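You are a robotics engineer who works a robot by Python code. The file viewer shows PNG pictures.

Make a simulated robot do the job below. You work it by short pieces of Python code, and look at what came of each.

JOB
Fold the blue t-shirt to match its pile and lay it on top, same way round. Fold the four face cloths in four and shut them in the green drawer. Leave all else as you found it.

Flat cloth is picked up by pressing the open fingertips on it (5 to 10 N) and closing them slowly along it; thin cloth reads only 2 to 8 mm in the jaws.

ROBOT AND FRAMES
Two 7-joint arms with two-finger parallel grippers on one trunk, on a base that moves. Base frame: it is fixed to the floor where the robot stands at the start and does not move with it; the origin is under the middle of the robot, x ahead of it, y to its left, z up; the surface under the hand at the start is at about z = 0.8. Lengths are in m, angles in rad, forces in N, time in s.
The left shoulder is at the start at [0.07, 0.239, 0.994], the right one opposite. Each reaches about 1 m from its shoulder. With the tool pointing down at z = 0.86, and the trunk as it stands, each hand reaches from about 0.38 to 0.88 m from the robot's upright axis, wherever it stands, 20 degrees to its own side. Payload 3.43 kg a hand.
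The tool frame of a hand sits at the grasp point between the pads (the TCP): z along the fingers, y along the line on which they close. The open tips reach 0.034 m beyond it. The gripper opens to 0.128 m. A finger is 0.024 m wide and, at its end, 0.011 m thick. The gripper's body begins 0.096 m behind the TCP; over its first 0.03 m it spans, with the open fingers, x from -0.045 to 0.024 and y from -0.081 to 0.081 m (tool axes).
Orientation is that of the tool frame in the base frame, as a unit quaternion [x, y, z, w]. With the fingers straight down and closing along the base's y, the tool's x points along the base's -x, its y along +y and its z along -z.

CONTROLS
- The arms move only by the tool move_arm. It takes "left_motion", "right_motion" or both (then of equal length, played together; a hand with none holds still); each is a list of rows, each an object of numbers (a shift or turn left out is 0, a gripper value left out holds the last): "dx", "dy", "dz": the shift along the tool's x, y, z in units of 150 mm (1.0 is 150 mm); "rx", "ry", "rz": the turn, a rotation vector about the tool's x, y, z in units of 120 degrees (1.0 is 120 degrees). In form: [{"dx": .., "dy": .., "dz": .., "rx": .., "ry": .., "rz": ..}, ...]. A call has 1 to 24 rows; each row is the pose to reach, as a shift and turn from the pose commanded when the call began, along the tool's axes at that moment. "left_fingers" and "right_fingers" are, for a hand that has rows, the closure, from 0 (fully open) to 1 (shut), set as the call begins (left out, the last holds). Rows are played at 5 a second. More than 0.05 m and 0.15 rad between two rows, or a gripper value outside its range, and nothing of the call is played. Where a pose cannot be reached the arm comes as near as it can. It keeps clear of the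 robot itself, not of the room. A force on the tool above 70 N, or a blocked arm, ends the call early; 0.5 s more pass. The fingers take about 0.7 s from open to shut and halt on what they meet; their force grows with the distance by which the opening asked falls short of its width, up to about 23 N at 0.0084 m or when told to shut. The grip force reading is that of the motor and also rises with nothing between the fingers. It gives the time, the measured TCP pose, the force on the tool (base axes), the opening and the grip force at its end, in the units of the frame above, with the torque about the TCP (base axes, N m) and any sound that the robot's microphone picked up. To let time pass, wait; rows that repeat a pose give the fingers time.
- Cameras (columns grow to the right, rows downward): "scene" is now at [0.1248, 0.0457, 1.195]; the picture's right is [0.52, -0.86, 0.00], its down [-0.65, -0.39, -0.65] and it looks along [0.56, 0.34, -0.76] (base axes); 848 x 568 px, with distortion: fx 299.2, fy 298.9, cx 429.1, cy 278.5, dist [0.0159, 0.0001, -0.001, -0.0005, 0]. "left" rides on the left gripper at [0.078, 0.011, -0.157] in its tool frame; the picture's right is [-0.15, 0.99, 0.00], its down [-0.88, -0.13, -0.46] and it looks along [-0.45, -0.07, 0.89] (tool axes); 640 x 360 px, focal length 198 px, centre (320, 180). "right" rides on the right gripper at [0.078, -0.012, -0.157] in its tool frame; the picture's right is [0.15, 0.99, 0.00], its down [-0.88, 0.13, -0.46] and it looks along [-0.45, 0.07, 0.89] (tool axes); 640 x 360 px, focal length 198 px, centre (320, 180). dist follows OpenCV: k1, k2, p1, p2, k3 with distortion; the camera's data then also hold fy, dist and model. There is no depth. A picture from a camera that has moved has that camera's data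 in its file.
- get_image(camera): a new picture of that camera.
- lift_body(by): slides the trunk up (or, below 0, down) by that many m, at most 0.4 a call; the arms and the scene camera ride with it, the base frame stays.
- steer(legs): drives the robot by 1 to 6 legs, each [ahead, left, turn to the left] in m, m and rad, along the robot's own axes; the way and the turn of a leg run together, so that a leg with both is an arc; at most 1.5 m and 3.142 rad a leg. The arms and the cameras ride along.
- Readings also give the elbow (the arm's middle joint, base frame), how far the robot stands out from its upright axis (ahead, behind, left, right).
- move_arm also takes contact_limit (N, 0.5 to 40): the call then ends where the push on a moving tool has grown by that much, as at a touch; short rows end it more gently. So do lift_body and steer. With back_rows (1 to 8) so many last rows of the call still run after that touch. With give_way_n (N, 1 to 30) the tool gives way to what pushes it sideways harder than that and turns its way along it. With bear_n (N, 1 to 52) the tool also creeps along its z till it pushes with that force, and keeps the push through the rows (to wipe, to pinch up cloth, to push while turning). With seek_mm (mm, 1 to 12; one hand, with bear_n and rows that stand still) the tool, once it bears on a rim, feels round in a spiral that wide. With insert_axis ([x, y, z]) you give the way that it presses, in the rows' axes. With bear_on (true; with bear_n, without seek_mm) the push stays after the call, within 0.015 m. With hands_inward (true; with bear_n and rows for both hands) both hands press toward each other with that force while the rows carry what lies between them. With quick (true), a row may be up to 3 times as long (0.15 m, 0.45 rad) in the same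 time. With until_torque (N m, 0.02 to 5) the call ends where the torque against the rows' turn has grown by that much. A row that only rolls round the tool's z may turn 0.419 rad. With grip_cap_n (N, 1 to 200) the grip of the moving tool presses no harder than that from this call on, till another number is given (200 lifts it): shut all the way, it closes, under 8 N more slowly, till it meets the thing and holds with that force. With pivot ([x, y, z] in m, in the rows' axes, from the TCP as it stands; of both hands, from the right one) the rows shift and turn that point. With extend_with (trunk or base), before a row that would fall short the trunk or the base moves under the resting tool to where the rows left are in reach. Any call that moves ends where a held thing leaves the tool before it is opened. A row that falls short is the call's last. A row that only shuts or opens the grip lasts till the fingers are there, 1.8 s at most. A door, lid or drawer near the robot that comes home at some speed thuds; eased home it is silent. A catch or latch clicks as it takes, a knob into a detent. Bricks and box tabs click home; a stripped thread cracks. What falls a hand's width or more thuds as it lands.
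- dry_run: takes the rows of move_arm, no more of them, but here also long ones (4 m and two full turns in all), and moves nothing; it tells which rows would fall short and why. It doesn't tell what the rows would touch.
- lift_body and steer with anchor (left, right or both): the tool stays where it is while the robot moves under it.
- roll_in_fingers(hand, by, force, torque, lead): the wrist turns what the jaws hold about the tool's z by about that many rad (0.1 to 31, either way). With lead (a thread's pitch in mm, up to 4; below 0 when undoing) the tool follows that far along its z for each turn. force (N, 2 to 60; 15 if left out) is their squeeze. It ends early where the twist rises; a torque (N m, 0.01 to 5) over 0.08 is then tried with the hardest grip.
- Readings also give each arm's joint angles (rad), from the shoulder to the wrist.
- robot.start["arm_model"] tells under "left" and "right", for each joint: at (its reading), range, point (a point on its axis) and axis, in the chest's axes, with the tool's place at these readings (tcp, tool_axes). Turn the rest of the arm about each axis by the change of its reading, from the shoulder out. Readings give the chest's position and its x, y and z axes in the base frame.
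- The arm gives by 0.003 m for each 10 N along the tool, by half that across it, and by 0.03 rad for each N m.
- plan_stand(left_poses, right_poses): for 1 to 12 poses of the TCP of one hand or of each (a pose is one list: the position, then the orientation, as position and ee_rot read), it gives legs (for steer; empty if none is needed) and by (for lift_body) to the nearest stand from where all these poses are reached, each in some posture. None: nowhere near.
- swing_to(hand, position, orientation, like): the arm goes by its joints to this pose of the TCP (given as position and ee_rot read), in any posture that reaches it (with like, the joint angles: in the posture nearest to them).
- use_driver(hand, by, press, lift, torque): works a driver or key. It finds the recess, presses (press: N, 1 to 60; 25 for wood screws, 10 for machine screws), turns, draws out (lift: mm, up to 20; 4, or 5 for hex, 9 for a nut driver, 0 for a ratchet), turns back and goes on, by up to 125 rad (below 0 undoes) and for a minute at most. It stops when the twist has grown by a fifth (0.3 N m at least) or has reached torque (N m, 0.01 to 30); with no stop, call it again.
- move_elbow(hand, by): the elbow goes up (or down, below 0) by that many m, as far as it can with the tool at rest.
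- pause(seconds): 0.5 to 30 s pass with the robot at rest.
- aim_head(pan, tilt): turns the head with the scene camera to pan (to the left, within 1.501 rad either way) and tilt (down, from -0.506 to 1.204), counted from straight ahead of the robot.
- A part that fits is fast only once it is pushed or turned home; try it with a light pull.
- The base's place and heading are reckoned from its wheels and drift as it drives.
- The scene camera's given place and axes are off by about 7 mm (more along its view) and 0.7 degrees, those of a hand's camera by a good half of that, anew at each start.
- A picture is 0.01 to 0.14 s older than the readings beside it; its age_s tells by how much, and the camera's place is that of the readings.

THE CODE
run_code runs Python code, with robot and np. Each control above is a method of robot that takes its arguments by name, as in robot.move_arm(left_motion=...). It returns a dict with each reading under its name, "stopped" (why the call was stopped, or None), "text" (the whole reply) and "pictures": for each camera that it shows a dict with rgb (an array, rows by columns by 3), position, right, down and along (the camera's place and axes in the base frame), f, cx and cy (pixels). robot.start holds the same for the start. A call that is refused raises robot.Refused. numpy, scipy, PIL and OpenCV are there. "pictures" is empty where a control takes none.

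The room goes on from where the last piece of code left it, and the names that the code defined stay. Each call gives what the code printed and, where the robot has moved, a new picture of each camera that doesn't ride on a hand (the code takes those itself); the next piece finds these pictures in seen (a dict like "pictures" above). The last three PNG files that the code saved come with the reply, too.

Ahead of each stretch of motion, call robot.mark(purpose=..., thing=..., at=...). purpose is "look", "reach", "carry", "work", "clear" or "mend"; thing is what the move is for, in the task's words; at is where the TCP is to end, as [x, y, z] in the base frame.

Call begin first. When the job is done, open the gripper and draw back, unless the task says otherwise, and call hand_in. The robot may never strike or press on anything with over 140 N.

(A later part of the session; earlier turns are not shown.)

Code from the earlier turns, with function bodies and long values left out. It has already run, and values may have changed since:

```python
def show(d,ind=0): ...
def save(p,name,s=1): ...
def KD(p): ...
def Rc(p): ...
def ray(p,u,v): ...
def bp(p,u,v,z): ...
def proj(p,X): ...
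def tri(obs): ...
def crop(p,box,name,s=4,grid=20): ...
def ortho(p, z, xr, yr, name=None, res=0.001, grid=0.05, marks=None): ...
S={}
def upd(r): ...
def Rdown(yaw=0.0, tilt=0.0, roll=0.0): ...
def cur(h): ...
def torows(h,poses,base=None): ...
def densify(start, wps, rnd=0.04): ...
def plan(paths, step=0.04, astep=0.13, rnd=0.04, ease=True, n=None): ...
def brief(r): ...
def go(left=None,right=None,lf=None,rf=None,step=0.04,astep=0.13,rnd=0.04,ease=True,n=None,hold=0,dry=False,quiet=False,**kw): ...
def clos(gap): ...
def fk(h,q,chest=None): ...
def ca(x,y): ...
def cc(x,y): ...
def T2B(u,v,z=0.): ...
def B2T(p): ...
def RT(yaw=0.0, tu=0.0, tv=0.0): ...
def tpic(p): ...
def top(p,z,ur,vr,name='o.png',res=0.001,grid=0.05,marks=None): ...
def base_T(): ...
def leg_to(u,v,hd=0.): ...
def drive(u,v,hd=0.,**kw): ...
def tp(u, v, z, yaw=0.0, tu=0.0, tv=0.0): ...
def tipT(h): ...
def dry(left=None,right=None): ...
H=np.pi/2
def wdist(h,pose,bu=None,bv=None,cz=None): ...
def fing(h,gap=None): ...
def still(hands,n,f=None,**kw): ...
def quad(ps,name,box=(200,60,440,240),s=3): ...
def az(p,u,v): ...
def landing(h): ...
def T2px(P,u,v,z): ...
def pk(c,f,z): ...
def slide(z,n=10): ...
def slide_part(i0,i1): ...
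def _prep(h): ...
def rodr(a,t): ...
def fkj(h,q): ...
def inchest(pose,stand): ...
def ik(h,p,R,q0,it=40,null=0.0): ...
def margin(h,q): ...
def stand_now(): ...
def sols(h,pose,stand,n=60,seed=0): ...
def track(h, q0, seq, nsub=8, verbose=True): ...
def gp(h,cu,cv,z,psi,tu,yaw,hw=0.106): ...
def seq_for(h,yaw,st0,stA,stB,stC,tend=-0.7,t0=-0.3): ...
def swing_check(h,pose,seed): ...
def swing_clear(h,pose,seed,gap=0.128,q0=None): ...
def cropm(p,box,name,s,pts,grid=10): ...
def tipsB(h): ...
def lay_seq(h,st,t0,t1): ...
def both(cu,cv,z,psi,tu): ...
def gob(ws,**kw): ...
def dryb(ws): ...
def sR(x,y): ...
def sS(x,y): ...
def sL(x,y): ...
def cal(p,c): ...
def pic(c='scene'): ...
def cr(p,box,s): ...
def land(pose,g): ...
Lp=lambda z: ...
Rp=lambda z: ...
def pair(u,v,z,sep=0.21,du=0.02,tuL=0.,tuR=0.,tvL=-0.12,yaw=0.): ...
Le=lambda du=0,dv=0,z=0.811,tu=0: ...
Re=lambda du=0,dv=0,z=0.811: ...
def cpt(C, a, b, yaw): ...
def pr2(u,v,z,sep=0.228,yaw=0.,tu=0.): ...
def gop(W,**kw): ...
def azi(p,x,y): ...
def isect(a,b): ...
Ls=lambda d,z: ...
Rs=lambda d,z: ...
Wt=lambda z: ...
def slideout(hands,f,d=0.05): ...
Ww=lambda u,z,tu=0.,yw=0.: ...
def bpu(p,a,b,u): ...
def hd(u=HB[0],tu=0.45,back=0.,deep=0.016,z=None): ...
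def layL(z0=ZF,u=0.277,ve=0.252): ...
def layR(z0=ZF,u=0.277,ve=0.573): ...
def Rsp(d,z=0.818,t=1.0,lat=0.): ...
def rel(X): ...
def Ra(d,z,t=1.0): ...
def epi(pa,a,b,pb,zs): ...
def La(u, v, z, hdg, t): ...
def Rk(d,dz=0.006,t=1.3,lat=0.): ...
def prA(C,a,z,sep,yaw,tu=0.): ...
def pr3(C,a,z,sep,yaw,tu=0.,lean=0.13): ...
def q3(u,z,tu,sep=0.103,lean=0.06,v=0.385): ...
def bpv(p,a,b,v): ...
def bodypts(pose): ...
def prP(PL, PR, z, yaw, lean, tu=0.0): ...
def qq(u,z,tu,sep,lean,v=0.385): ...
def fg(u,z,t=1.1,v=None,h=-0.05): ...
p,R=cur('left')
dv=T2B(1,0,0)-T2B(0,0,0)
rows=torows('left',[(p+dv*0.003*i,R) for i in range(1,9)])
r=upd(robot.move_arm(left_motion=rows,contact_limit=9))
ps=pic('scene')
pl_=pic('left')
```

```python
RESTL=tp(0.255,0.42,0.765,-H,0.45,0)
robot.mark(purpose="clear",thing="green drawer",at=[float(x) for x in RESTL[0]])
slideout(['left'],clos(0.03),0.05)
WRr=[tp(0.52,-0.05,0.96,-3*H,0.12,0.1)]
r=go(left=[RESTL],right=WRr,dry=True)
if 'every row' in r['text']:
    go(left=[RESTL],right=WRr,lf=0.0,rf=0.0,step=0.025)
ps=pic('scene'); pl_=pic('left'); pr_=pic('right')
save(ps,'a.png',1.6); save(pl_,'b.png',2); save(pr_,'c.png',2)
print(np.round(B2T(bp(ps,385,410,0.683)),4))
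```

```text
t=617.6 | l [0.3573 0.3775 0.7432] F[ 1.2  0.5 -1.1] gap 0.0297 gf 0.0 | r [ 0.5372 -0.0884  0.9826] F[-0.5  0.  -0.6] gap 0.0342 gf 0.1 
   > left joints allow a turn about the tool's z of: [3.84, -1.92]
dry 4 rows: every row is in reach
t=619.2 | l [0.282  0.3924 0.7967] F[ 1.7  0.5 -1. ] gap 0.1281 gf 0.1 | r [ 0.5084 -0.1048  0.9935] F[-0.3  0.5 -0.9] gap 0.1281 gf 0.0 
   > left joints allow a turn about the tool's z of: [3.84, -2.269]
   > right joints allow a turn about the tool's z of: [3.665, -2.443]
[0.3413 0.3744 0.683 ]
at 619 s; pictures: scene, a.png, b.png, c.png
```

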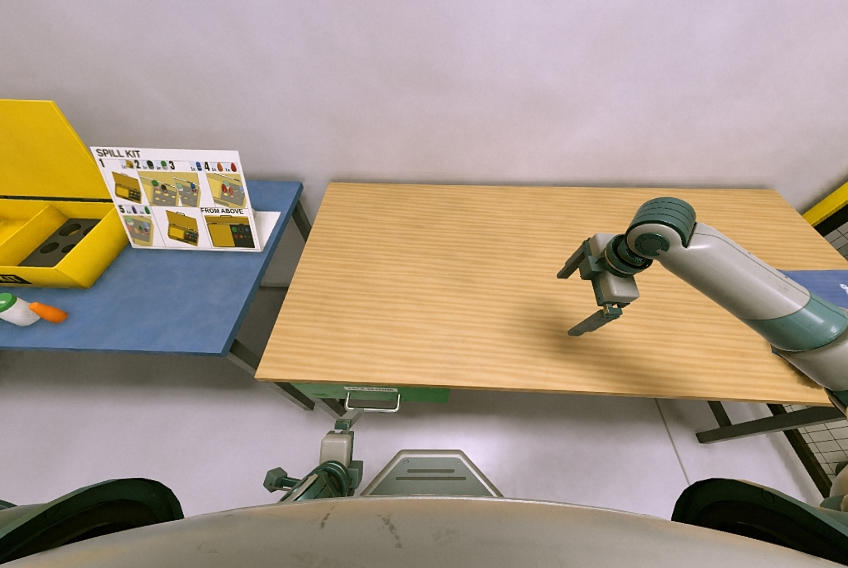

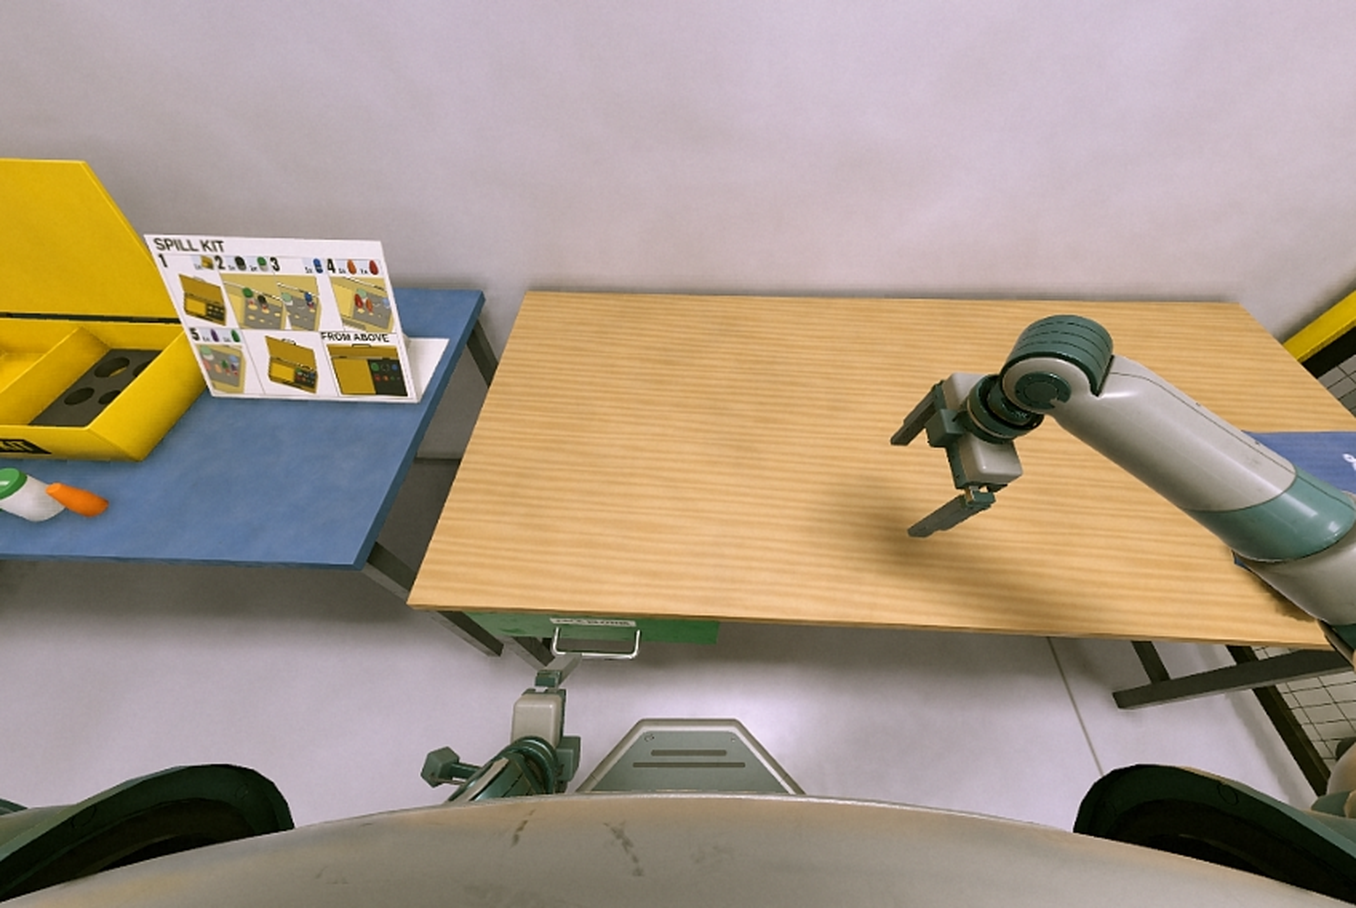

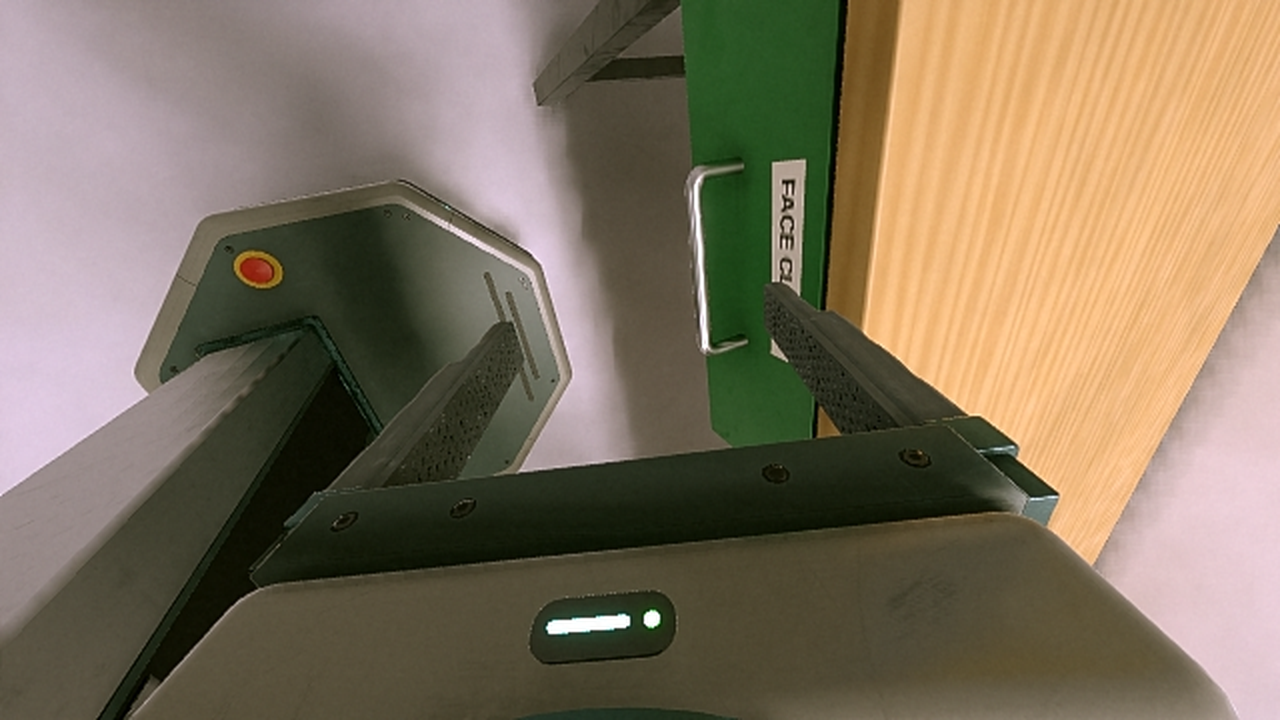

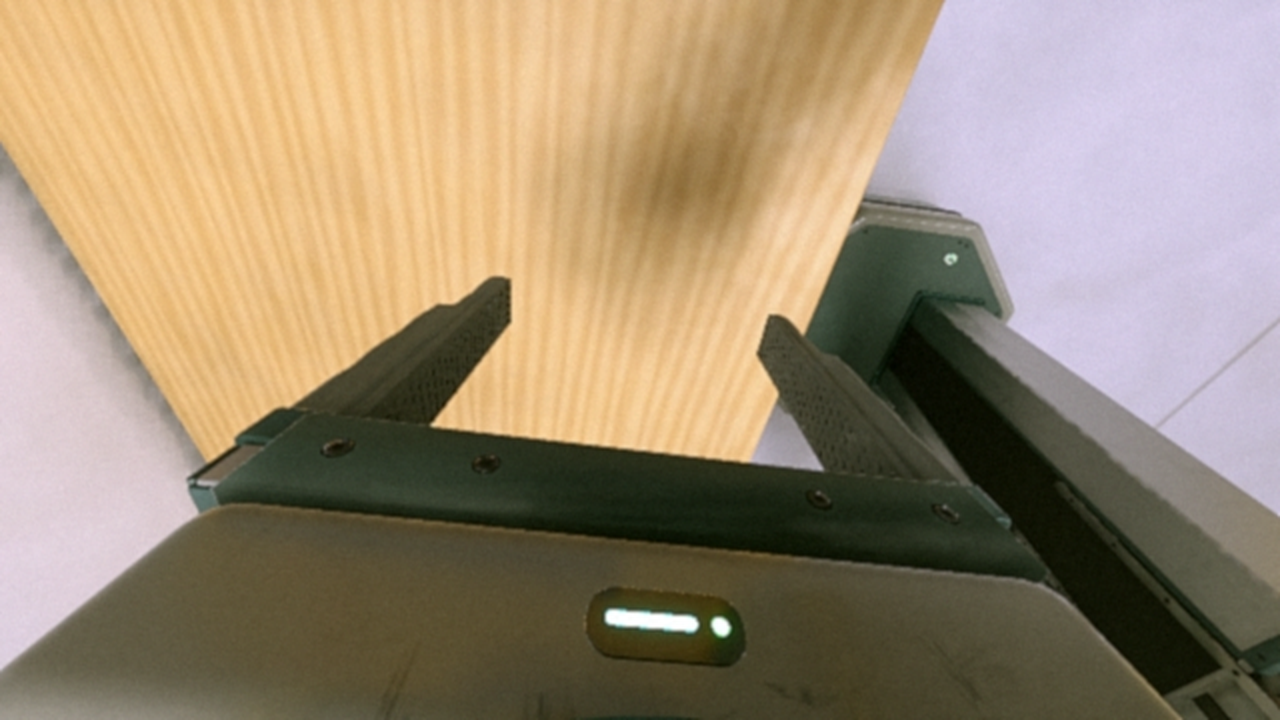

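```python
for a in[(348,110),(351,160)]: print(np.round(B2T(bp(pl_,*a,0.683)),4))
print(tipT('left'),tipT('right'),B2T(S['right_elbow']))
```

```text
[0.3472 0.4496 0.683 ]
[0.3455 0.3711 0.683 ]
[0.2561 0.4189 0.766 ] [ 0.5204 -0.0501  0.9599] [ 0.2751 -0.3282  1.147 ]
at 619 s; pictures: none, as the robot has not moved
```

Request:
hand_in()

```text
Handed in.
```

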